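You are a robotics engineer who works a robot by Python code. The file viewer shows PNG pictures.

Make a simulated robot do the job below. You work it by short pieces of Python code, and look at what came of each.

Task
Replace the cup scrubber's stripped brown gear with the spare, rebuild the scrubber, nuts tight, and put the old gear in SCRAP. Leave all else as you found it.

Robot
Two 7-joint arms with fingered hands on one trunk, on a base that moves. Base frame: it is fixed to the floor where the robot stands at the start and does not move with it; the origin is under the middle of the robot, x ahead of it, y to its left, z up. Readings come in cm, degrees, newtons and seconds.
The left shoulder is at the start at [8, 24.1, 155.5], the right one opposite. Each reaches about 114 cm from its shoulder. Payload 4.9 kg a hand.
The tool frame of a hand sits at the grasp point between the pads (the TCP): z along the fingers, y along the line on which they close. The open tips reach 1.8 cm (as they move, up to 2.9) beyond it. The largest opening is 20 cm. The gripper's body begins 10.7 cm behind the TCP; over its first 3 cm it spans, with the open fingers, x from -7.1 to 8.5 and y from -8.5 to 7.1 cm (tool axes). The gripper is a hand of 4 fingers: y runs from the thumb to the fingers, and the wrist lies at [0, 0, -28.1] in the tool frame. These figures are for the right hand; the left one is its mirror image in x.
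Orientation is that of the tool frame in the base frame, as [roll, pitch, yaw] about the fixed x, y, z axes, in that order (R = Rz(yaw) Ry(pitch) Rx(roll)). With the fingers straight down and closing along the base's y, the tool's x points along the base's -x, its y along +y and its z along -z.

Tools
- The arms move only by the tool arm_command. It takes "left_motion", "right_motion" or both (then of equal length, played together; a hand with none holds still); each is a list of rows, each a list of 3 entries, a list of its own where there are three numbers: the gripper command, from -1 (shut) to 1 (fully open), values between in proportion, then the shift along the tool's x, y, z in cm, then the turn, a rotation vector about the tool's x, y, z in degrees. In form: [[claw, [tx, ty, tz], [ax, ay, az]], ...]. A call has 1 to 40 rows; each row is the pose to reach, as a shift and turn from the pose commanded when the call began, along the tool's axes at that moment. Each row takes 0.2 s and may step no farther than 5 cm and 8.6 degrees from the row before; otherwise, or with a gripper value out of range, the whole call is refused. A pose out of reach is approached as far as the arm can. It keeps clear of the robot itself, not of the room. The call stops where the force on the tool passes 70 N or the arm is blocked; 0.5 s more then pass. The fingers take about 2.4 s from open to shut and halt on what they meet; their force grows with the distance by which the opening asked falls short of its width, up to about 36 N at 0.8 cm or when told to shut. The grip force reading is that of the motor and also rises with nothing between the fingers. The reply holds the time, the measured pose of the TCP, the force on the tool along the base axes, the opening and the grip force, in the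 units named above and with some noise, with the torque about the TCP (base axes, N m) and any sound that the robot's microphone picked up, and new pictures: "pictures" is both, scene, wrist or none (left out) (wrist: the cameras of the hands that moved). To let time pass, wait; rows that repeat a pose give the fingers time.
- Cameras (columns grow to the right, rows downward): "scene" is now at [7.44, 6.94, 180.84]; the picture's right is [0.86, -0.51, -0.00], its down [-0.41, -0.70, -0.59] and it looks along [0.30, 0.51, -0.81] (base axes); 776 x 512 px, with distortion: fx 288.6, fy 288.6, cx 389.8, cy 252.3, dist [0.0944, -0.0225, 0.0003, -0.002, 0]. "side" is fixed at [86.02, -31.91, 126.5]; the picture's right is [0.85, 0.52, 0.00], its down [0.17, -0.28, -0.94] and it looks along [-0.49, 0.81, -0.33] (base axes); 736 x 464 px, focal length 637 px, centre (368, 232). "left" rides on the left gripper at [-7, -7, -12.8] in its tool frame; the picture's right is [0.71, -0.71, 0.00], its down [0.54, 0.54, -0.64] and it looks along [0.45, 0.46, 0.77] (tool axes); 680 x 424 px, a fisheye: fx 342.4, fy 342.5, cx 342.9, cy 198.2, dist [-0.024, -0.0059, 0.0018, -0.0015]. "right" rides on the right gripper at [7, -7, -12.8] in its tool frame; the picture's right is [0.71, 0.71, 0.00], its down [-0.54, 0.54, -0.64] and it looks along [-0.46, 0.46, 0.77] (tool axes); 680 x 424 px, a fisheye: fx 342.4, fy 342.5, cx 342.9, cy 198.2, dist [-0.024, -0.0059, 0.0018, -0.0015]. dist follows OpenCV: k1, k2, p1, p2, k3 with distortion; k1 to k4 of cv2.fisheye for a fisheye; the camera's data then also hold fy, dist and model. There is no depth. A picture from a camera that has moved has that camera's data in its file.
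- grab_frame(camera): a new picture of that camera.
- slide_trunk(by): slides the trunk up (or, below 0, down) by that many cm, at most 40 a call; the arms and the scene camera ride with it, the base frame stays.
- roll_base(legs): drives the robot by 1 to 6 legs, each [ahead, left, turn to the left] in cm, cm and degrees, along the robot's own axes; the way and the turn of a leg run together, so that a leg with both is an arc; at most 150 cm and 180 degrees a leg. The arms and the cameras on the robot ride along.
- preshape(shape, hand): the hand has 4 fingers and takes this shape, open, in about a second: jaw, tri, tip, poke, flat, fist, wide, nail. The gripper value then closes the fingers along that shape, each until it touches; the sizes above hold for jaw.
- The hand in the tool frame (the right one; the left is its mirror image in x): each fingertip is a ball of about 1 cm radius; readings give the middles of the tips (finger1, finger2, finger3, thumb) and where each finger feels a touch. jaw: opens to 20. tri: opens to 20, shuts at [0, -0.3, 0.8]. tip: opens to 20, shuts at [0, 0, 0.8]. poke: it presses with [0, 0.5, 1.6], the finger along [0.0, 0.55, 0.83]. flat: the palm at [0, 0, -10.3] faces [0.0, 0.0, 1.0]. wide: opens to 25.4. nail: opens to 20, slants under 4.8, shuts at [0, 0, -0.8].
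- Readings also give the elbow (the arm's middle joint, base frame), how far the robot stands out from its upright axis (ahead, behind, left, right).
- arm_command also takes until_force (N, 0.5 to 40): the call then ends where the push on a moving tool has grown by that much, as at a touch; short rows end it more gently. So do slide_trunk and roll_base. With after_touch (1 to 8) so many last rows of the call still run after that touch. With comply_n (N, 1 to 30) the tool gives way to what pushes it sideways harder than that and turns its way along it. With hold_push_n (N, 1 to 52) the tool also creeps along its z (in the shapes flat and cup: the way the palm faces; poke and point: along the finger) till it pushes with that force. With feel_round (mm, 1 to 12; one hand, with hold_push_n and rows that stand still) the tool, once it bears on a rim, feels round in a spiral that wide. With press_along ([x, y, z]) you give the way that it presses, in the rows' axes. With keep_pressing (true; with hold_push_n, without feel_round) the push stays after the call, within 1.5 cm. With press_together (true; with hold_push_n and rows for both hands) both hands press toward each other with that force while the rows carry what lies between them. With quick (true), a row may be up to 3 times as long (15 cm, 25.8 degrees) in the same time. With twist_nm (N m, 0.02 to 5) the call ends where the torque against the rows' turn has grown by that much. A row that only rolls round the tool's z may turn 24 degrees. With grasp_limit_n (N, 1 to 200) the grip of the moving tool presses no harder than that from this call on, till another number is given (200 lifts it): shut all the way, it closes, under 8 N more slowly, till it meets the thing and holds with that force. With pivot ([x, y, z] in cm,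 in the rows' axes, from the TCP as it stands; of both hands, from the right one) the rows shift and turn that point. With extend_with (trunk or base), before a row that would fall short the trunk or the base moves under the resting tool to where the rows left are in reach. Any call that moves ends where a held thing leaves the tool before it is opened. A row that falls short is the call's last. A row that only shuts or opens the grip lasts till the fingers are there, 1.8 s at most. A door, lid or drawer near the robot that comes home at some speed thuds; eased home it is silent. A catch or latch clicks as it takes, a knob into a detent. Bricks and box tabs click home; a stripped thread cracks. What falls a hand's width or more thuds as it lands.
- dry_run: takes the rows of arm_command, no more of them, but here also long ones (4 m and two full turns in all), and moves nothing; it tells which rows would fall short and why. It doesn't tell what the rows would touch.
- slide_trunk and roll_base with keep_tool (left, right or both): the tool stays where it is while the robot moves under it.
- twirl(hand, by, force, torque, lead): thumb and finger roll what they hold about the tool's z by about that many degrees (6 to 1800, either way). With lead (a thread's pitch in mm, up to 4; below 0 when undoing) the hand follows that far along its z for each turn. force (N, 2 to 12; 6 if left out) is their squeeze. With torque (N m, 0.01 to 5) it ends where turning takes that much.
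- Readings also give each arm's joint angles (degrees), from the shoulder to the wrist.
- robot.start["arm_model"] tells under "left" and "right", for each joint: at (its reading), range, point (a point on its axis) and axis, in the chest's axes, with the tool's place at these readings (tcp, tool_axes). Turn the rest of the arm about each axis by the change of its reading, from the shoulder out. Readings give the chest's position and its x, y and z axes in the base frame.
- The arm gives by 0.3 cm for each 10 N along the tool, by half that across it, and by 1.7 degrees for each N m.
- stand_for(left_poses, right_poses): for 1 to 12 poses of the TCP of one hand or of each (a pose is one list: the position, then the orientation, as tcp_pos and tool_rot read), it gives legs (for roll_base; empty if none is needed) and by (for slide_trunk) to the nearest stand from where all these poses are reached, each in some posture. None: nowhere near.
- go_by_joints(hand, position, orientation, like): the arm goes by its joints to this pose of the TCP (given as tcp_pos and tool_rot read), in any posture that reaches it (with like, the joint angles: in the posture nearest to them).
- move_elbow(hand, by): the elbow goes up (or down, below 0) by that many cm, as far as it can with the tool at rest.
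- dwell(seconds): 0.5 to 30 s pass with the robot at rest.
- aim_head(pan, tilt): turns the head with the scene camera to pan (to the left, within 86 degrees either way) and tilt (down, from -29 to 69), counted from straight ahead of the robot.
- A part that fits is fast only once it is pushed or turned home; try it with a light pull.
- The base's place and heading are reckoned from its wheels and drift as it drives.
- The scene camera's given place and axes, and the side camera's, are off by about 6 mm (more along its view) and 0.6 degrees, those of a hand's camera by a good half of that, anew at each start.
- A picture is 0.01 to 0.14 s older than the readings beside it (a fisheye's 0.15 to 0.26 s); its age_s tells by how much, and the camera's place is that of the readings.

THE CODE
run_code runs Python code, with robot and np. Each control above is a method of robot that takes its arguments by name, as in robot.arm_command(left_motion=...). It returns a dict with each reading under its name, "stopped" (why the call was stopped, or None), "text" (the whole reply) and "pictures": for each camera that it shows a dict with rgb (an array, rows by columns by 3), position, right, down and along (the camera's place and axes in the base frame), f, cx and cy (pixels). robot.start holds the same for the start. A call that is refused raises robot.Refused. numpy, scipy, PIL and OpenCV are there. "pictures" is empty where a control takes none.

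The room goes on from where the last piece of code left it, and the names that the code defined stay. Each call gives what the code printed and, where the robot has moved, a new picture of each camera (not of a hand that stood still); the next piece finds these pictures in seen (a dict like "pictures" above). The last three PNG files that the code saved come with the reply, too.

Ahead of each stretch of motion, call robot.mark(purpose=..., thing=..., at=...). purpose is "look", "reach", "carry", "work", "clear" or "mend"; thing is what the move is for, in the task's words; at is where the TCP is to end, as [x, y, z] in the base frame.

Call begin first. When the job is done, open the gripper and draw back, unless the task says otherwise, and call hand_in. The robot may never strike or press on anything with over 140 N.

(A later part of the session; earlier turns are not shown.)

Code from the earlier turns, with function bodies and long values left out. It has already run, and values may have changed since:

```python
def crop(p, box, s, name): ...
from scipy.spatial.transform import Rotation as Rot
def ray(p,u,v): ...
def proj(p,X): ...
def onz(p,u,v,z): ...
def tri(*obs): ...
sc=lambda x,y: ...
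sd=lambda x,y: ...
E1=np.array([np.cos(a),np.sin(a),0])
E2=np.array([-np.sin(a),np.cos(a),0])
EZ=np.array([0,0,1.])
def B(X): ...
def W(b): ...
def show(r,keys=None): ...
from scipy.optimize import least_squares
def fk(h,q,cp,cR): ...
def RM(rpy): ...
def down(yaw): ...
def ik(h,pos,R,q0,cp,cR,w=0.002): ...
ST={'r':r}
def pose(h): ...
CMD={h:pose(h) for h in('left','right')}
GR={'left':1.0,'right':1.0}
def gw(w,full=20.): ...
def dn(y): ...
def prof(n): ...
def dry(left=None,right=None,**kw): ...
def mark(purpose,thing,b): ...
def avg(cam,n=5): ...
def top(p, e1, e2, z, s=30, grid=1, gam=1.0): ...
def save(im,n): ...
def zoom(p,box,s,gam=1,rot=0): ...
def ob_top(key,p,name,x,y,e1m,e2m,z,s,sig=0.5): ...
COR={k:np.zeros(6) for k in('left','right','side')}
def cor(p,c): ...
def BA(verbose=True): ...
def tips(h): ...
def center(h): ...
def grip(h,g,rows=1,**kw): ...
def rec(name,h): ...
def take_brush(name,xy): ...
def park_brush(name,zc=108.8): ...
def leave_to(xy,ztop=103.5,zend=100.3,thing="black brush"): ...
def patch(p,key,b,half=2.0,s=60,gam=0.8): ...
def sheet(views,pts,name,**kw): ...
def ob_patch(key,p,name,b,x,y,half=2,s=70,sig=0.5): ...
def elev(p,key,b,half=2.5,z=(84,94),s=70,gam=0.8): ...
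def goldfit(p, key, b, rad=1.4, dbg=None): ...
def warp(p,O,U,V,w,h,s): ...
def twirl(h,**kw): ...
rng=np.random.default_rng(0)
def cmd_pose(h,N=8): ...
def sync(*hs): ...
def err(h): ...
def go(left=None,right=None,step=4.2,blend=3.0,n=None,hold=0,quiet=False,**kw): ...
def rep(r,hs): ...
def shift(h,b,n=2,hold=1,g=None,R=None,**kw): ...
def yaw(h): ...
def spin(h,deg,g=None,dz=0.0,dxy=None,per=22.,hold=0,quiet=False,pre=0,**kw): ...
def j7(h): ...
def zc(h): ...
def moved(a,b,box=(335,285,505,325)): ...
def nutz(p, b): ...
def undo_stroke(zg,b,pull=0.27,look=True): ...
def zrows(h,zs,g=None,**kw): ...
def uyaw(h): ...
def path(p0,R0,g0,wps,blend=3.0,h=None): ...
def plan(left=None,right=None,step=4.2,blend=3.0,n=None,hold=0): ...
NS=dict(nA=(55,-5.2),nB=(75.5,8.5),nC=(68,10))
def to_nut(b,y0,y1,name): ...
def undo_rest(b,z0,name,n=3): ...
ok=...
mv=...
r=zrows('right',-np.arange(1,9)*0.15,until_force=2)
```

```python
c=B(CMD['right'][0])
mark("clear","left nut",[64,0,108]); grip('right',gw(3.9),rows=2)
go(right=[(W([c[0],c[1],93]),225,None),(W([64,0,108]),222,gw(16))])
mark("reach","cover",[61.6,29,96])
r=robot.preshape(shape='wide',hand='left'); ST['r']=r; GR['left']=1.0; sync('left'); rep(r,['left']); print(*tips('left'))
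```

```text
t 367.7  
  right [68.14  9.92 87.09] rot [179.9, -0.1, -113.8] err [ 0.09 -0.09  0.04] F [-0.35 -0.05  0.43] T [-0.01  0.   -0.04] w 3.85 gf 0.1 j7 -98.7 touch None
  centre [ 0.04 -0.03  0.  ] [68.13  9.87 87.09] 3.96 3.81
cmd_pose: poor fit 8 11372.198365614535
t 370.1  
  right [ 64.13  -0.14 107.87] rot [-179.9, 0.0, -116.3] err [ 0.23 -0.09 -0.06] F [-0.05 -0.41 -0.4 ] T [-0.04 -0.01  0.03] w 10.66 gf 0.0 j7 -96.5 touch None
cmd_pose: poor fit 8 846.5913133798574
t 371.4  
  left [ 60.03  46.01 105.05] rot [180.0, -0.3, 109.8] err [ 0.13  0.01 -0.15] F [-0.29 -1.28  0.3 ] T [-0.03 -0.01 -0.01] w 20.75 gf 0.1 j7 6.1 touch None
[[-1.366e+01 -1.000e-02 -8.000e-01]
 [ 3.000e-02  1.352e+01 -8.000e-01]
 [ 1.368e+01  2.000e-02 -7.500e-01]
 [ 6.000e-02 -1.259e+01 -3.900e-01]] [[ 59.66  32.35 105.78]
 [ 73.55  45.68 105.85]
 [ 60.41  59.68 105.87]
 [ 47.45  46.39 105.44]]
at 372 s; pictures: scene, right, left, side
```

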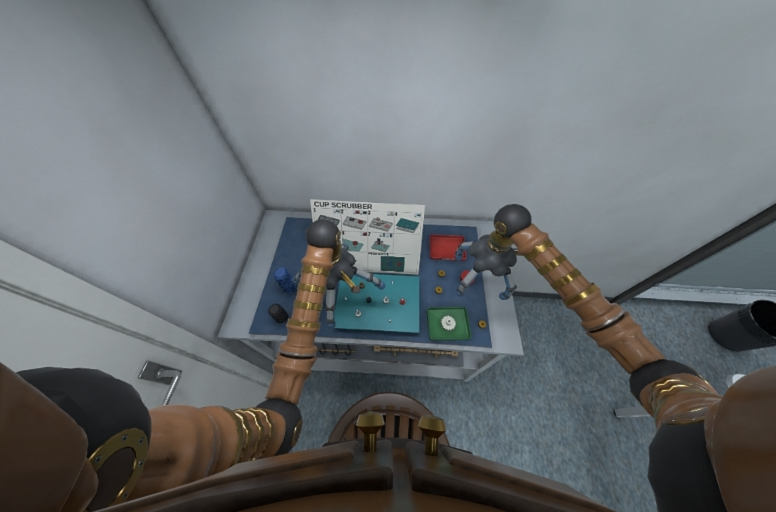

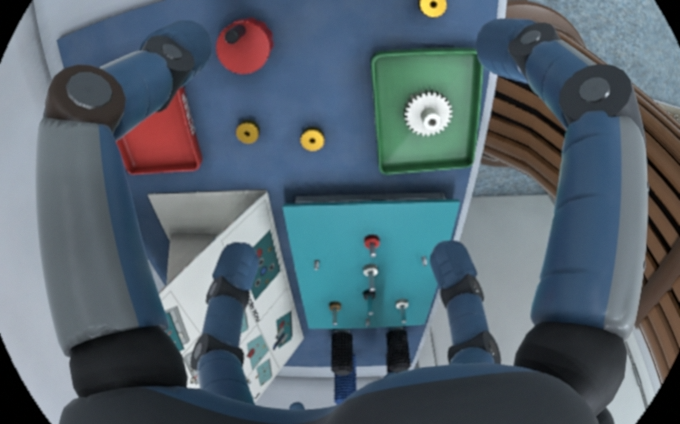

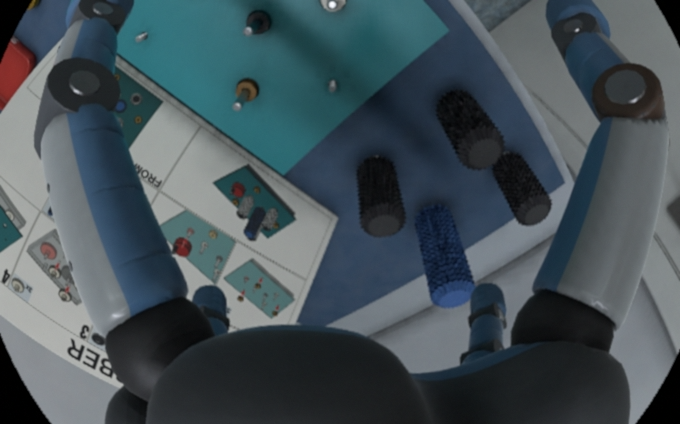

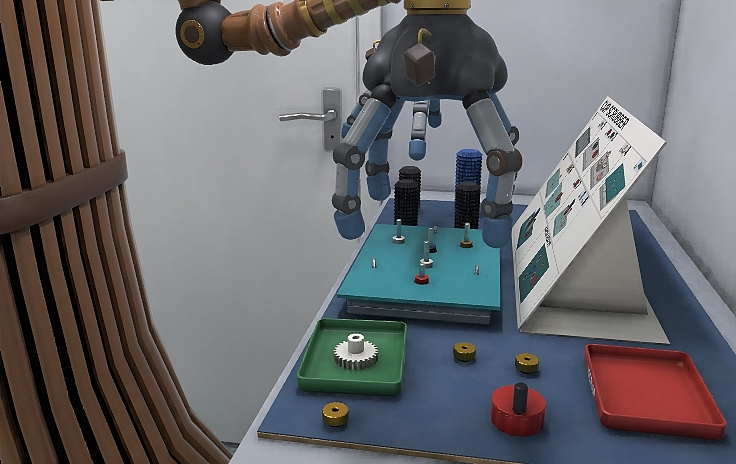

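```python
_cmd_pose=cmd_pose
def cmd_pose(h,N=8,fallback=None):
    t0=np.array(ST['r'][h+'_fingertips']); p0,R0=pose(h); Ob=[]
    dirs=[[1,1,-1],[-1,1,-1],[1,-1,-1],[-1,-1,-1],[1,0,1],[-1,0,1],[0,1,1],[0,-1,1]]
    for k in range(N):
        s=np.array(dirs[k%8])*np.array([6,6,2.5])+rng.uniform(-.5,.5,3)
        d=robot.dry_run(**{h+'_motion':[[GR[h],[float(x) for x in s],[0,0,0]]]})
        if 'every row is in reach' in d: Ob.append((s,np.array(d[h+' fingertips at the last pose, as now bent (base frame)'])))
    def f(x):
        R=R0@Rot.from_rotvec(x[3:6]).as_matrix(); t=t0+x[6:].reshape(4,3)
        return np.concatenate([((p0+x[:3]+(s+t)@R.T)-o).ravel()/0.029 for s,o in Ob]+[x[6:]/0.04])
    so=least_squares(f,np.zeros(18)); x=so.x; out=p0+x[:3],R0@Rot.from_rotvec(x[3:6]).as_matrix()
    good=len(Ob)>=5 and so.cost<len(Ob)*12
    if fallback is not None and (not good or np.linalg.norm(out[0]-fallback[0])<0.08): return fallback
    if not good: print('cmd_pose: poor fit',len(Ob),round(so.cost))
    return out
def go(left=None,right=None,step=4.2,blend=3.0,n=None,hold=0,quiet=False,**kw):
    out,ends=plan(left,right,step,blend,n,hold)
    r=robot.arm_command(**out,**kw); ST['r']=r
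    for h,(p,R,g) in ends.items(): GR[h]=g; CMD[h]=cmd_pose(h,fallback=None if r['stopped'] else (p,R))
    if not quiet: rep(r,list(ends))
    return r
CMD['right']=(W([64,0,108]),dn(222)); CMD['left']=(W([60,46,105]),dn(88.6))
C0=W([61.68,33.82,88.55]); ca=np.radians(-1.36); CU=np.cos(ca)*E1+np.sin(ca)*E2; CV=np.cross(EZ,CU)
RC=Rot.from_rotvec(CU*np.radians(9)).as_matrix()@dn(88.64)
print('x tool',B(RC[:,0]),'y',B(RC[:,1]),'z',B(RC[:,2]))
hov=C0-4.8*CV-RC[:,2]*0.2+EZ*6
mark("reach","cover",B(hov))
r=go(left=[(W([61.5,32,101]),RC,1.0),(hov,RC,gw(23.6,25.4))],hold=3,grasp_limit_n=200)
print(*tips('left'))
S9=avg('side',3); Rf=avg('right',3)
save(zoom(S9,(320,150,540,330),6,0.8),'a.png'); save(zoom(Rf,(250,150,490,370),5,0.8,180),'b.png')
```

```text
x tool [0.02 0.99 0.16] y [ 1.   -0.02  0.  ] z [ 0.    0.16 -0.99]
t 374.6  
  left [61.66 28.91 94.63] rot [-179.8, -9.2, 109.9] err [ 0.02 -0.14 -0.06] F [ 0.28 -0.02  0.17] T [-0.01  0.01 -0.02] w 23.54 gf 0.0 j7 31.8 touch None
[[-1.279e+01  2.000e-02 -3.800e-01]
 [ 6.000e-02  1.277e+01 -4.000e-01]
 [ 1.268e+01 -1.000e-02 -3.700e-01]
 [-8.000e-02 -1.280e+01 -4.200e-01]] [[61.37 16.22 92.96]
 [74.43 28.6  94.99]
 [61.96 41.36 97.02]
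 [48.86 29.07 95.08]]
at 375 s; pictures: scene, left, side, a.png, b.png
```

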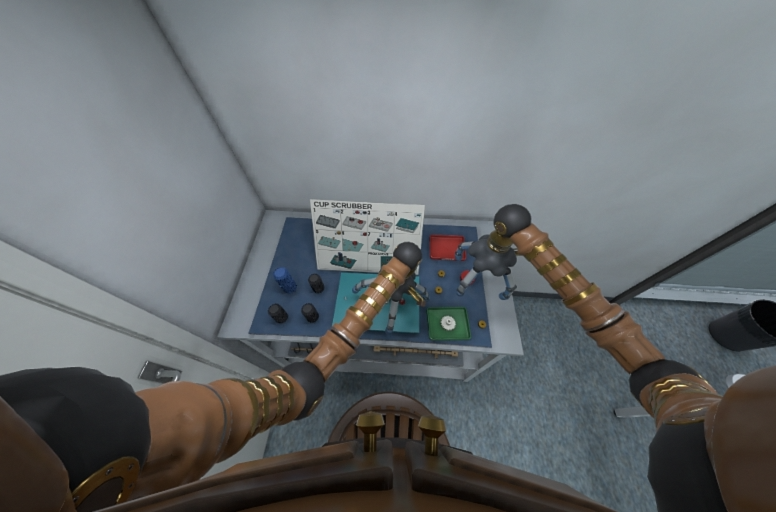

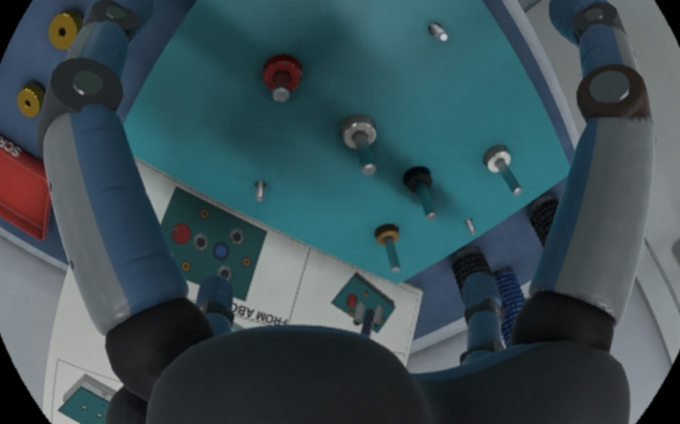

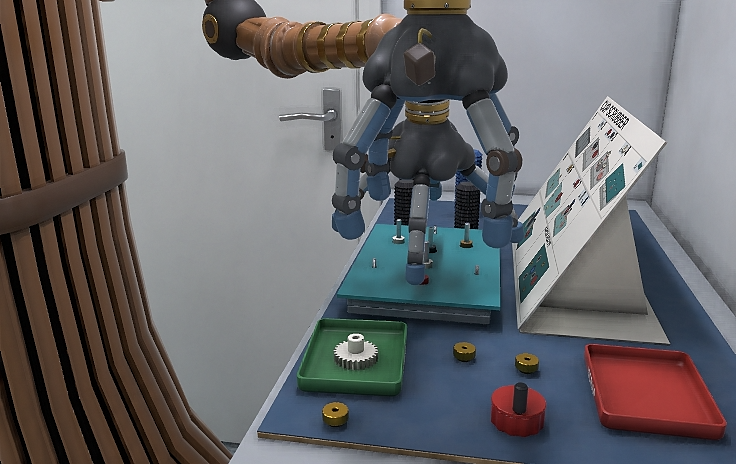

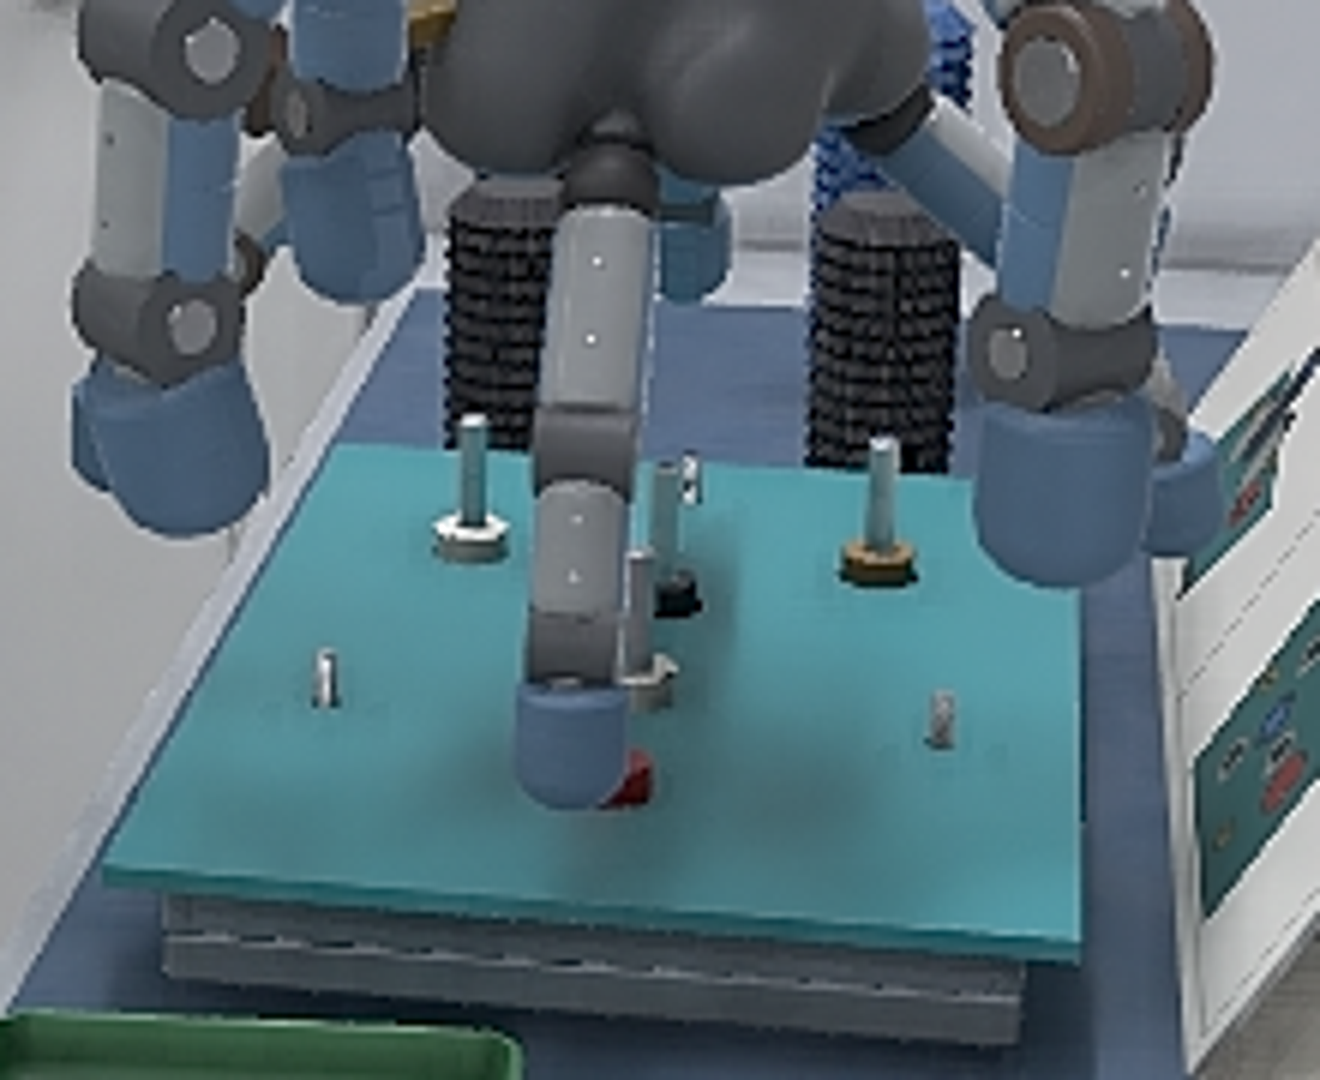

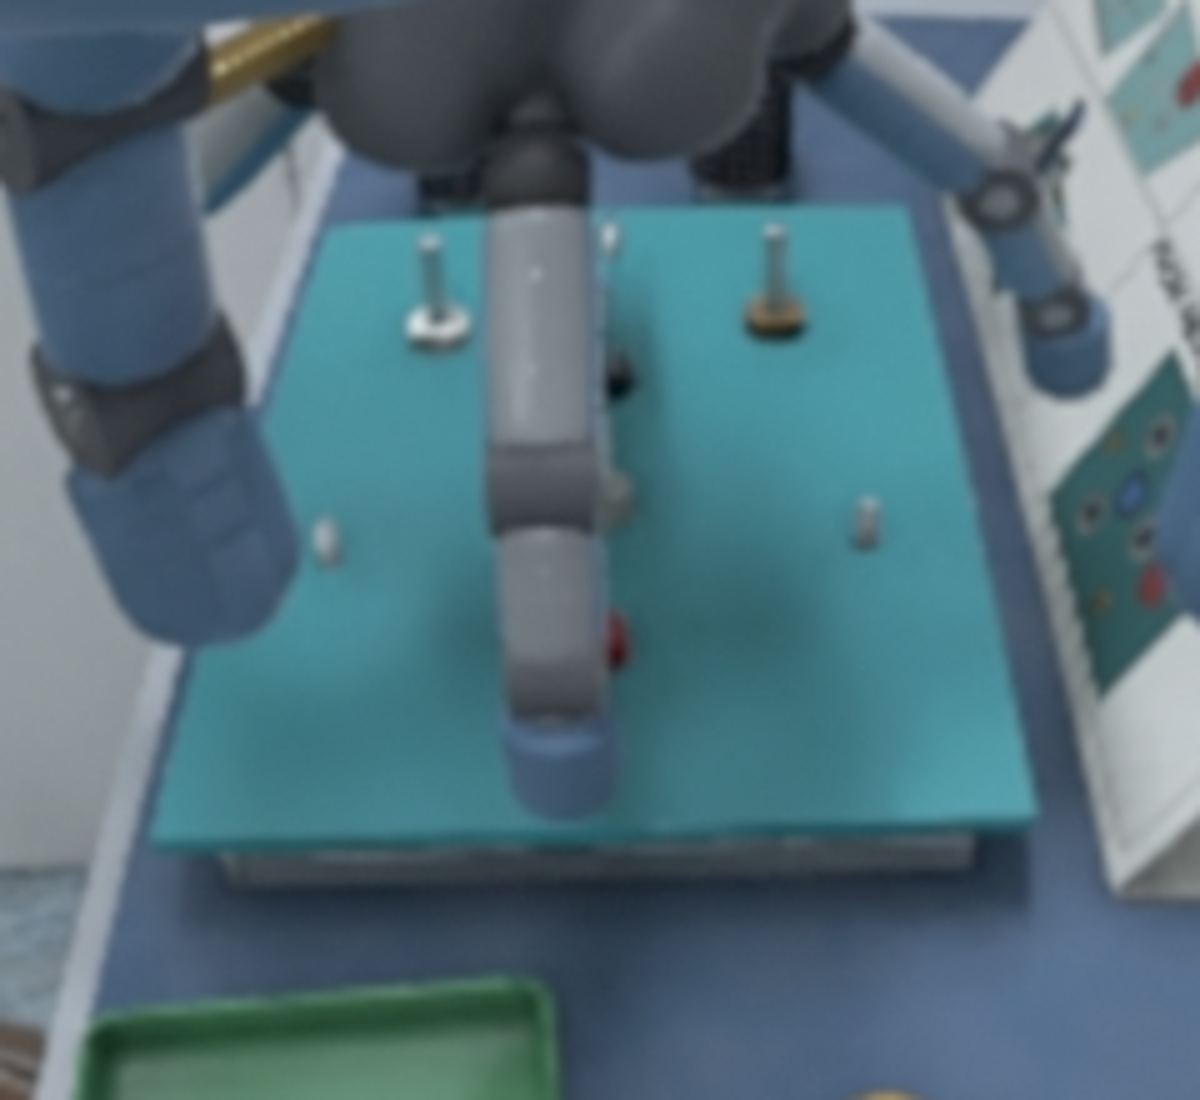

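```python
L8=avg('left',3)
q=cor(Rf,COR['right'])
save(np.hstack([top(q,(46,78),(8,24),88.77,s=35,gam=0.8),top(q,(46,78),(8,24),87.1,s=35,gam=0.8)]),'a.png')
save(top(cor(L8,COR['left']),(46,78),(14,52),88.77,s=32,gam=0.7),'b.png')
```

```text
at 375 s; pictures: a.png, b.png
```

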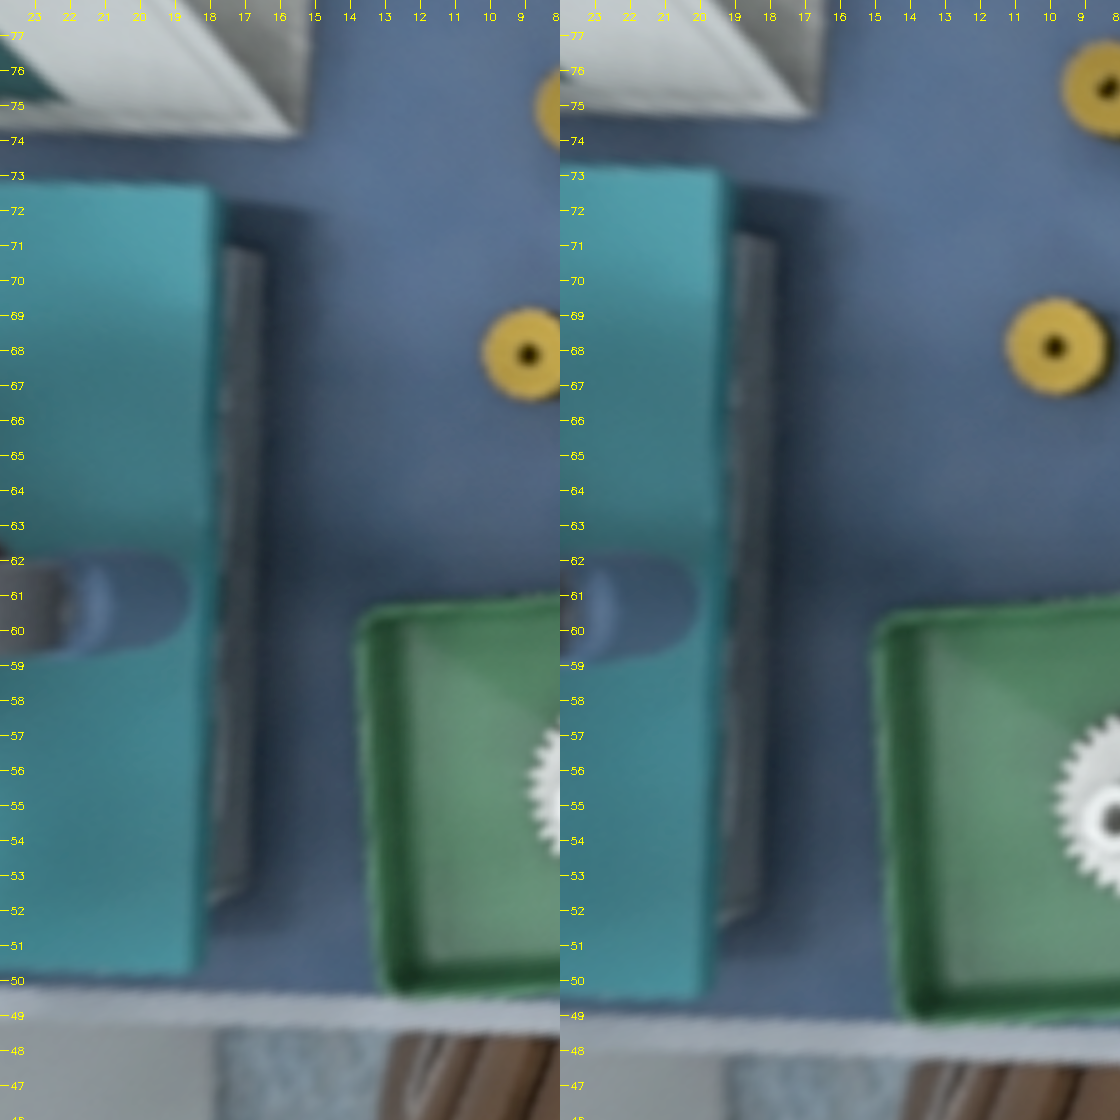

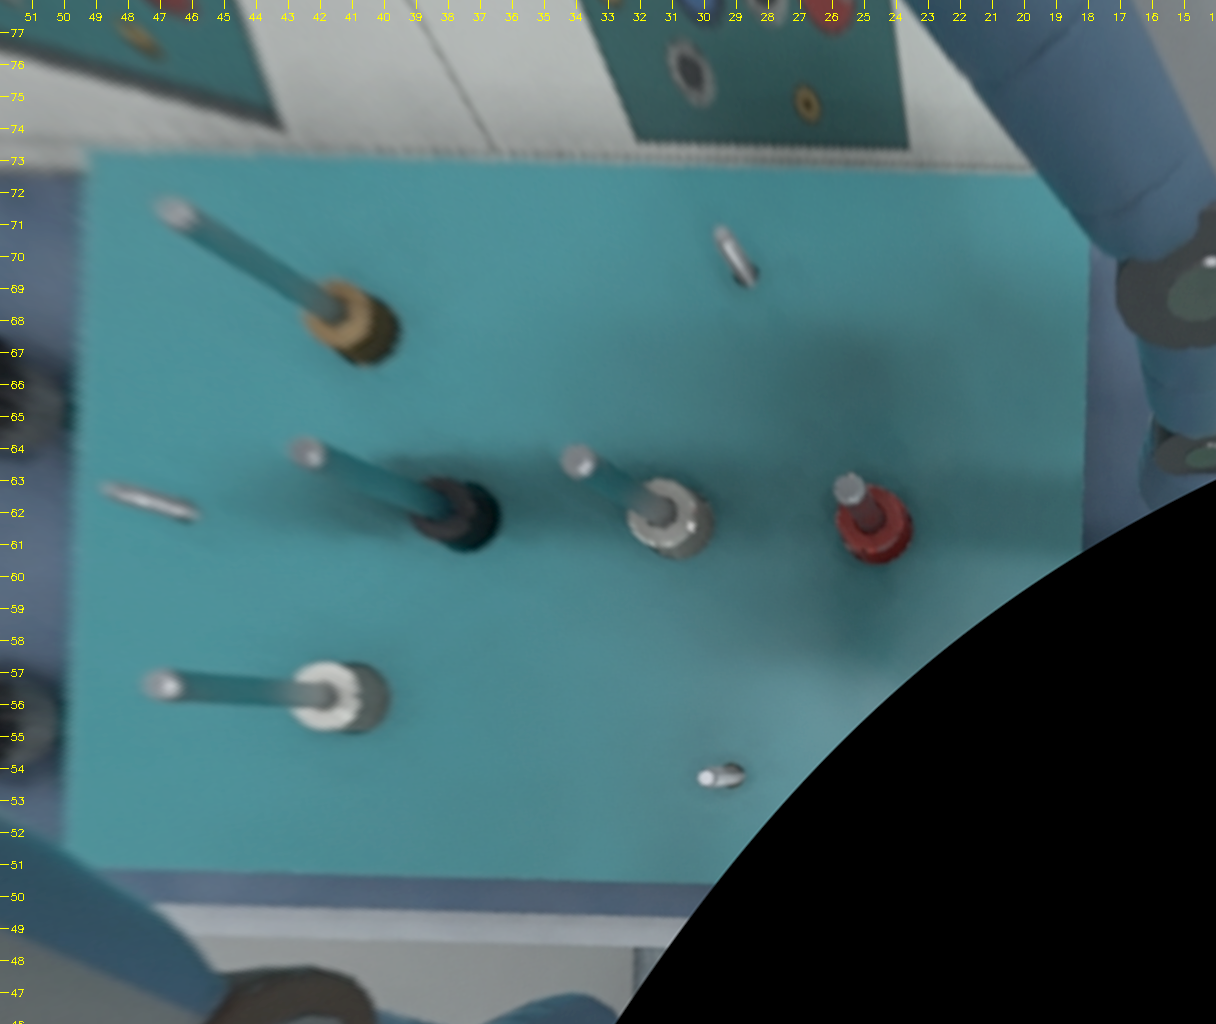

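```python
RC=Rot.from_rotvec(CU*np.radians(9.6)).as_matrix()@dn(88.64)
PG=C0-4.6*CV; PG[2]=88.35
mark("reach","cover",B(PG))
r=go(left=[(PG,RC,None)],n=14,hold=1,until_force=3)
print(*tips('left'))
S10=avg('side',3); Rg=avg('right',3)
save(zoom(S10,(320,180,540,330),6,0.8),'a.png'); save(zoom(Rf,(250,150,490,370),5,0.8,180)*0+zoom(Rg,(250,150,490,370),5,0.8,180),'b.png')
```

```text
t 378.0  
  left [61.63 29.22 88.31] rot [-180.0, -9.7, 110.0] err [ 0.06 -0.   -0.04] F [0.22 0.56 0.7 ] T [-0.01  0.01 -0.01] w 23.54 gf 0.1 j7 33.3 touch None
[[-12.79   0.02  -0.38]
 [  0.06  12.77  -0.4 ]
 [ 12.83  -0.04  -0.35]
 [ -0.08 -12.8   -0.42]] [[61.37 16.55 86.53]
 [74.4  28.92 88.71]
 [61.88 41.8  90.82]
 [48.83 29.36 88.71]]
at 378 s; pictures: scene, left, side, a.png, b.png
```

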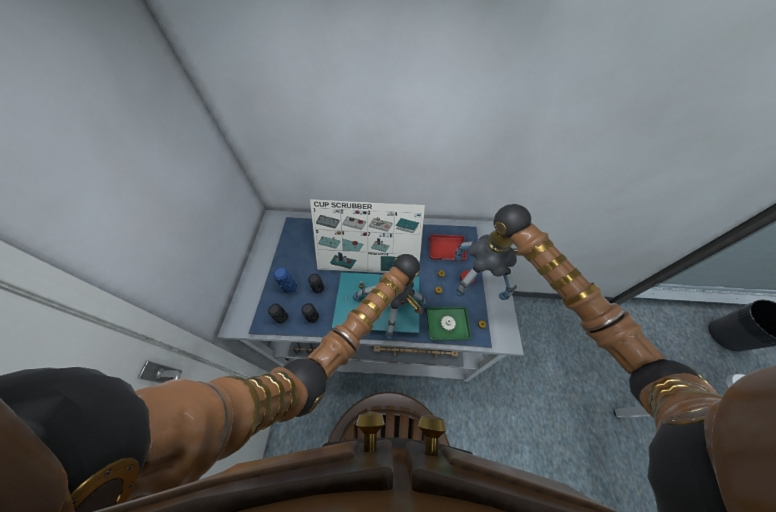

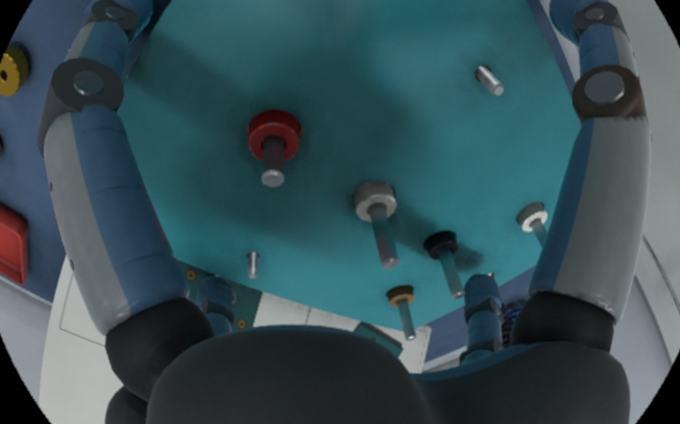

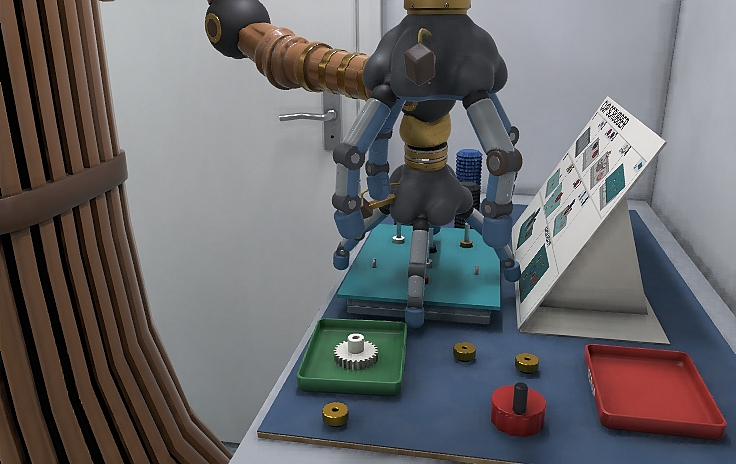

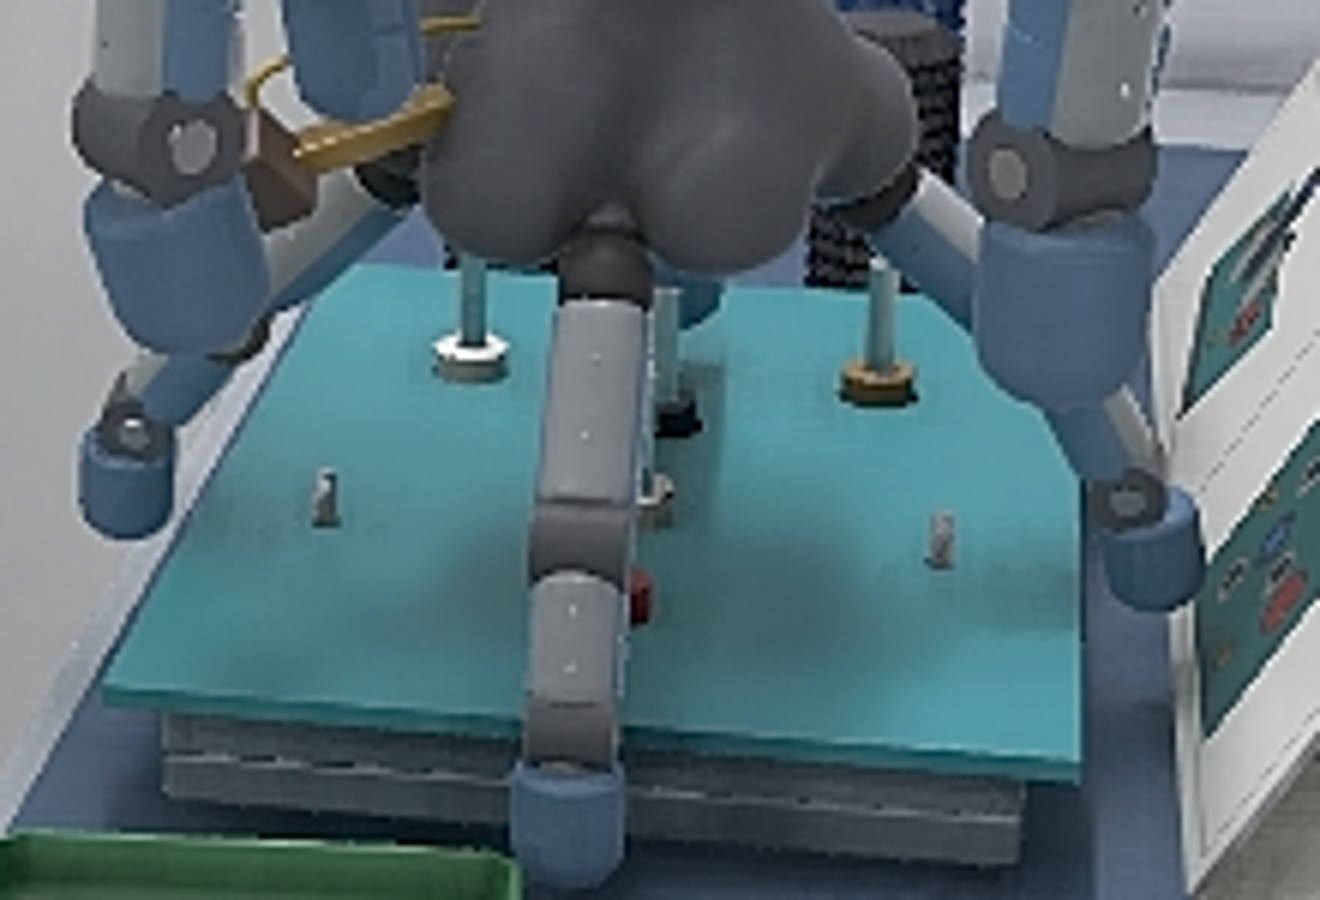

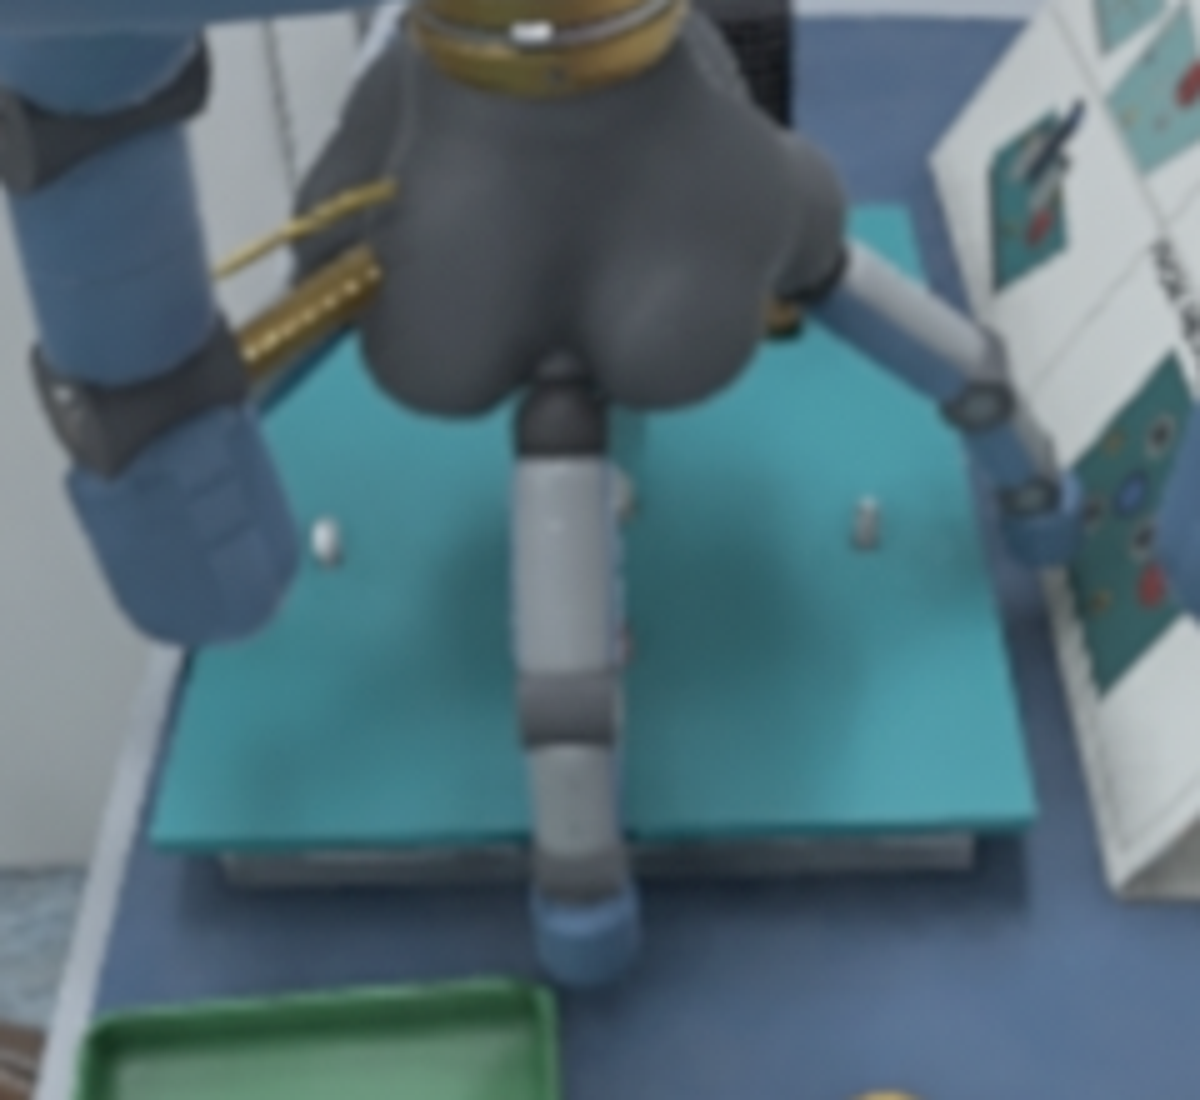

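```python
Lh0=avg('left',4)
mark("reach","cover",B(PG-0.1*EZ))
PG[2]=88.25
r=go(left=[(PG,RC,gw(22.6,25.4))],n=2,hold=1)
r=grip('left',gw(21.55,25.4),rows=3)
print(*tips('left'))
p,R=pose('left'); print([None if t is None else B(p+R@np.array(t)) for t in r.get('left_touch',[])])
S11=avg('side',3); Lh1=avg('left',4)
save(zoom(S11,(320,180,540,330),6,0.8),'a.png')
```

```text
t 379.7  
  left [61.6  29.23 88.33] rot [179.8, -9.8, 110.1] err [0.03 0.01 0.08] F [ 1.39 -1.94  0.2 ] T [ 0.02 -0.14  0.04] w 22.51 gf 3.1 j7 33.4 touch [[-10.79, -0.01, -2.12], [-0.14, 11.2, -0.22], None, [0.0, -11.27, -0.3]]
t 381.0  
  left [61.61 29.16 88.39] rot [179.9, -9.9, 110.1] err [ 0.04 -0.06  0.14] F [ 1.42 -3.73  1.12] T [ 0.01 -0.06  0.07] w 22.44 gf 7.8 j7 33.4 touch [[-10.8, 0.02, -2.2], [-0.12, 11.08, -0.21], None, [0.0, -11.34, -0.27]]
  centre [-0.23 -0.12  0.  ] [61.48 28.94 88.35] 21.64 22.17
[[-12.05   0.02  -0.05]
 [ -0.21  11.96   0.05]
 [ 11.59   0.05   0.13]
 [ -0.04 -12.21  -0.1 ]] [[61.38 17.28 86.37]
 [73.56 28.71 88.33]
 [61.9  40.6  90.25]
 [49.4  29.36 88.46]]
[array([61.4 , 18.15, 88.7 ]), array([72.69, 28.77, 88.6 ]), None, array([50.27, 29.36, 88.64])]
at 381 s; pictures: scene, left, side, a.png
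```

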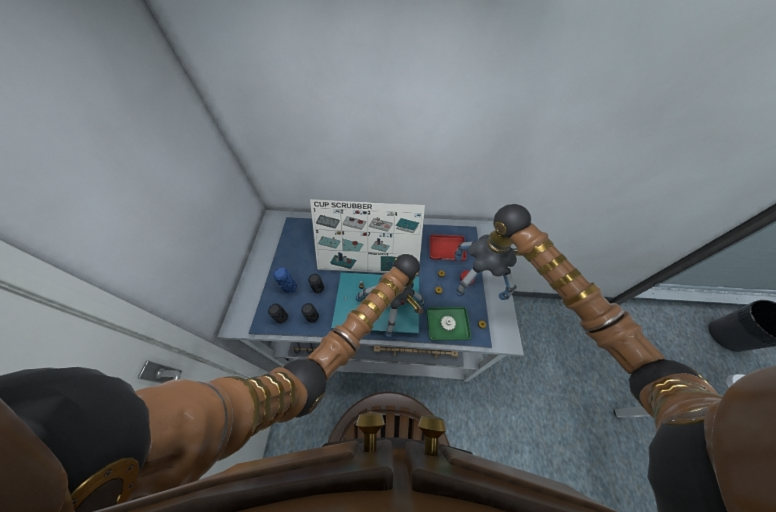

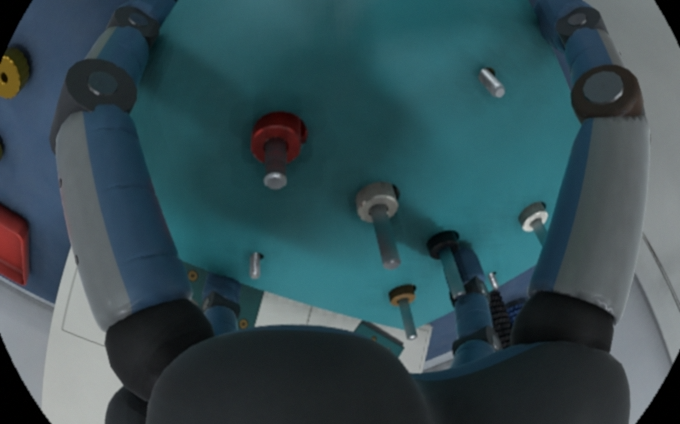

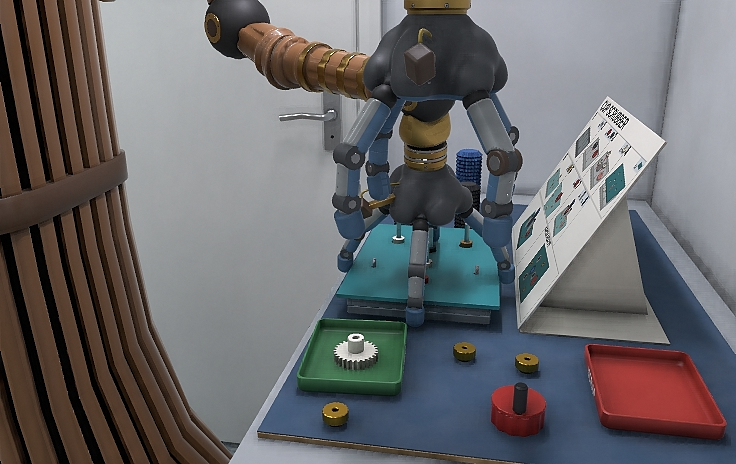

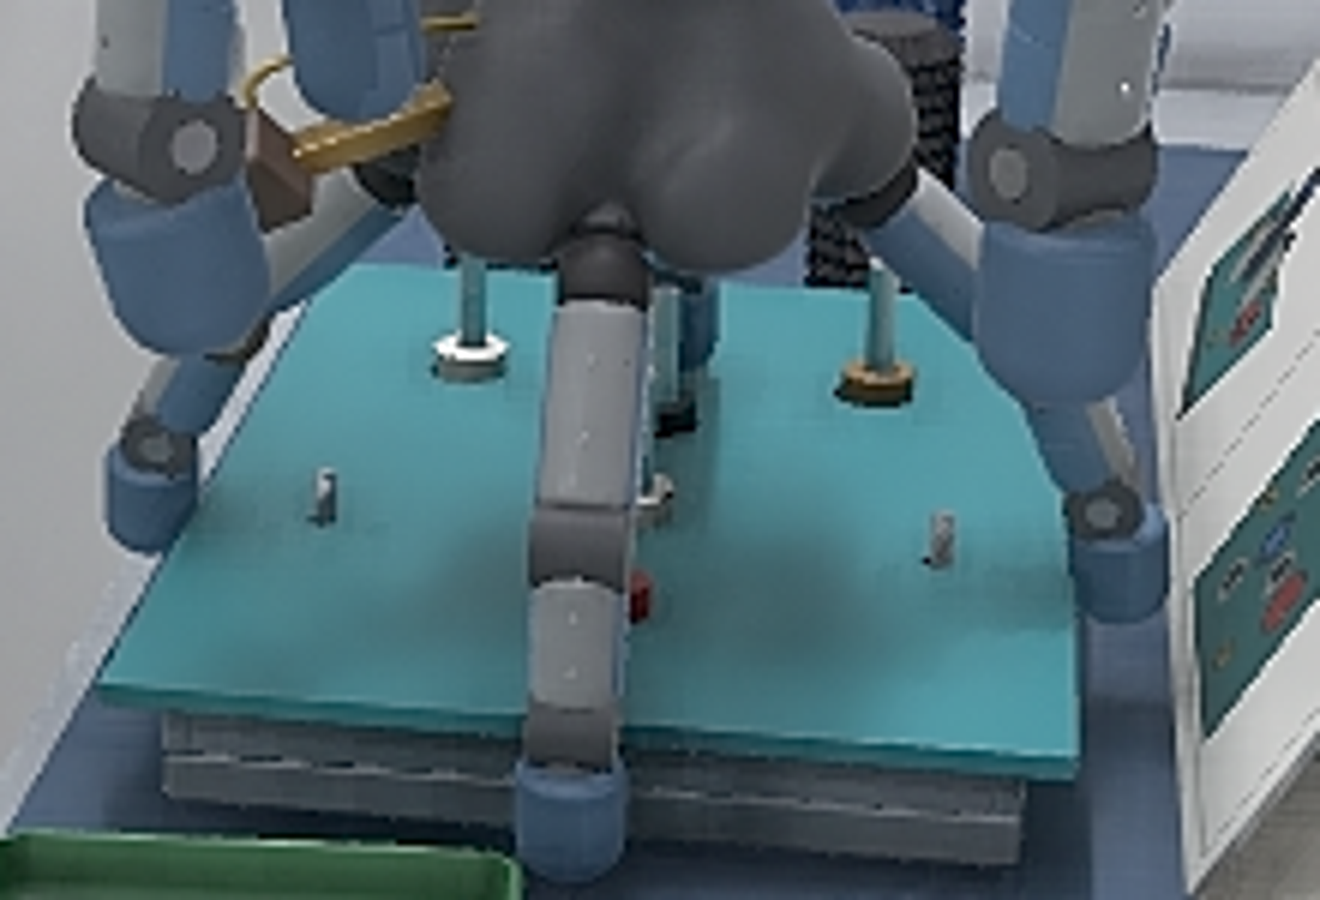

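```python
r=robot.dwell(seconds=0.5); ST['r']=r; rep(r,['left']); print(*tips('left'))
```

```text
t 381.5  
  left [61.6  28.98 88.46] rot [179.8, -10.3, 109.7] err [ 0.03 -0.24  0.21] F [ 1.72 -3.15  1.11] T [ 0.37  0.06 -0.18] w 21.11 gf 25.1 j7 33.5 touch [[-10.56, 0.01, -1.61], [0.13, 11.07, -0.12], [9.72, -0.05, 0.9], [0.01, -11.32, -0.05]]
[[-1.110e+01  1.000e-02  2.400e-01]
 [ 1.700e-01  1.175e+01  1.100e-01]
 [ 1.014e+01 -5.000e-02  7.300e-01]
 [ 1.000e-02 -1.194e+01  1.000e-01]] [[61.3  18.11 86.24]
 [73.35 28.84 88.42]
 [61.83 39.09 89.55]
 [49.66 29.35 88.32]]
at 382 s; pictures: scene, left, side
```

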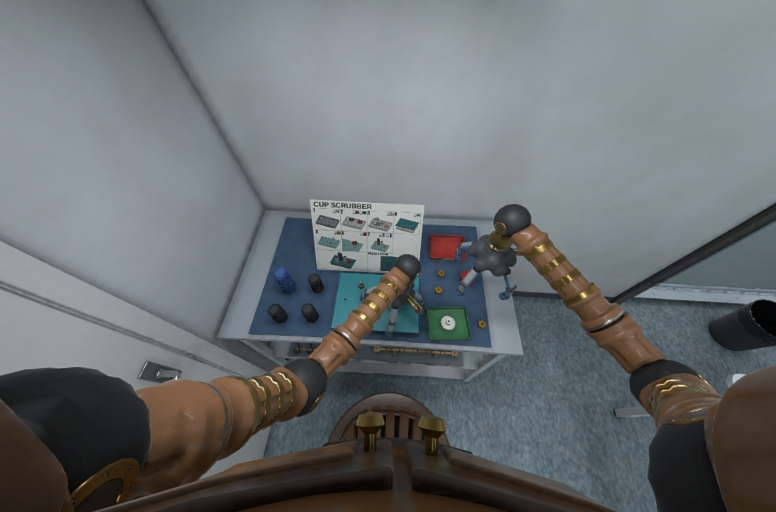

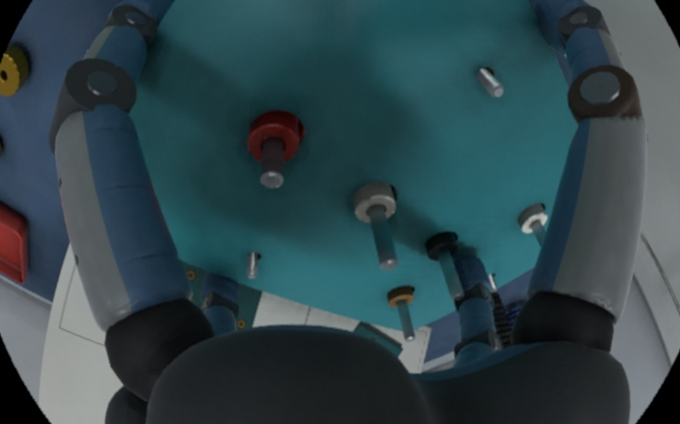

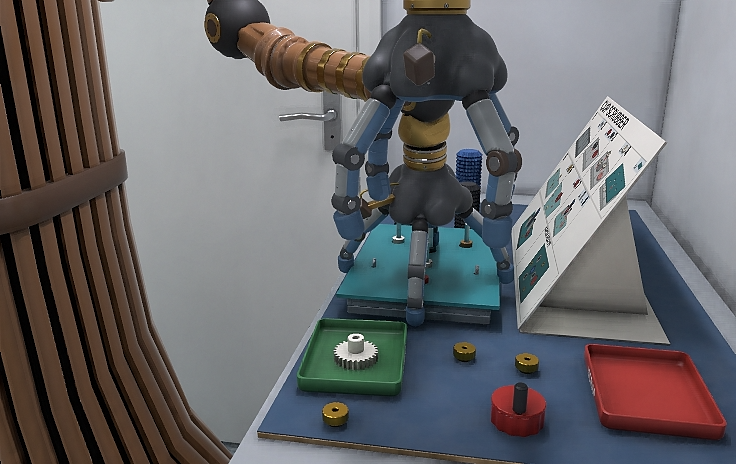

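```python
mark("mend","cover",B(C0-5.0*CV))
r=grip('left',gw(23.5,25.4),rows=2,grasp_limit_n=12)
RC=Rot.from_rotvec(CU*np.radians(9.9)).as_matrix()@dn(88.64)
PG=C0-5.05*CV+0.04*CU; PG[2]=88.27
r=go(left=[(PG,RC,None)],n=2,hold=1)
Lh0=avg('left',4)
r=grip('left',gw(21.55,25.4),rows=3)
r=robot.dwell(seconds=0.5); ST['r']=r; rep(r,['left']); print(*tips('left'))
p,R=pose('left'); print([None if t is None else B(p+R@np.array(t)) for t in r.get('left_touch',[])])
```

```text
t 383.9  
  left [61.6  29.08 88.45] rot [179.9, -10.4, 109.7] err [ 0.03 -0.14  0.2 ] F [ 0.59 -0.65  0.08] T [ 0.01  0.02 -0.02] w 23.49 gf 0.1 j7 33.4 touch None
  centre [-0.04  0.12  0.  ] [61.72 29.04 88.44] 23.5 23.6
t 384.7  
  left [61.58 28.79 88.18] rot [-179.9, -10.0, 109.6] err [-0.02  0.02 -0.09] F [ 0.17  0.15 -0.3 ] T [-0.02 -0.   -0.03] w 23.42 gf 0.2 j7 33.7 touch None
t 386.2  
  left [61.67 28.7  88.28] rot [-180.0, -10.1, 109.6] err [ 0.07 -0.07  0.01] F [ 0.13 -0.37  1.08] T [-0.02  0.02 -0.01] w 21.2 gf 3.8 j7 33.6 touch [[-10.19, -0.03, -2.11], [0.04, 11.07, -0.38], [9.69, -0.12, -2.55], [0.0, -11.26, -0.29]]
  centre [-0.18 -0.09  0.  ] [61.57 28.52 88.25] 20.17 21.98
t 386.7  
  left [61.65 28.72 88.26] rot [-180.0, -10.0, 109.7] err [ 0.05 -0.05 -0.01] F [ 0.06 -0.96  3.08] T [0.   0.01 0.03] w 21.54 gf 1.3 j7 33.6 touch [[-10.24, 0.03, -2.04], [0.0, 11.13, -0.28], None, [-0.03, -11.27, -0.28]]
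[[-1.165e+01 -2.000e-02  4.300e-01]
 [-1.000e-02  1.197e+01  2.900e-01]
 [ 1.133e+01 -2.000e-02  4.600e-01]
 [-4.000e-02 -1.216e+01  4.000e-02]] [[61.31 17.32 85.81]
 [73.62 28.42 87.97]
 [61.95 39.95 89.77]
 [49.5  29.02 88.21]]
[array([61.39, 18.28, 88.49]), array([72.78, 28.36, 88.54]), None, array([50.38, 28.95, 88.53])]
at 387 s; pictures: scene, left, side
```

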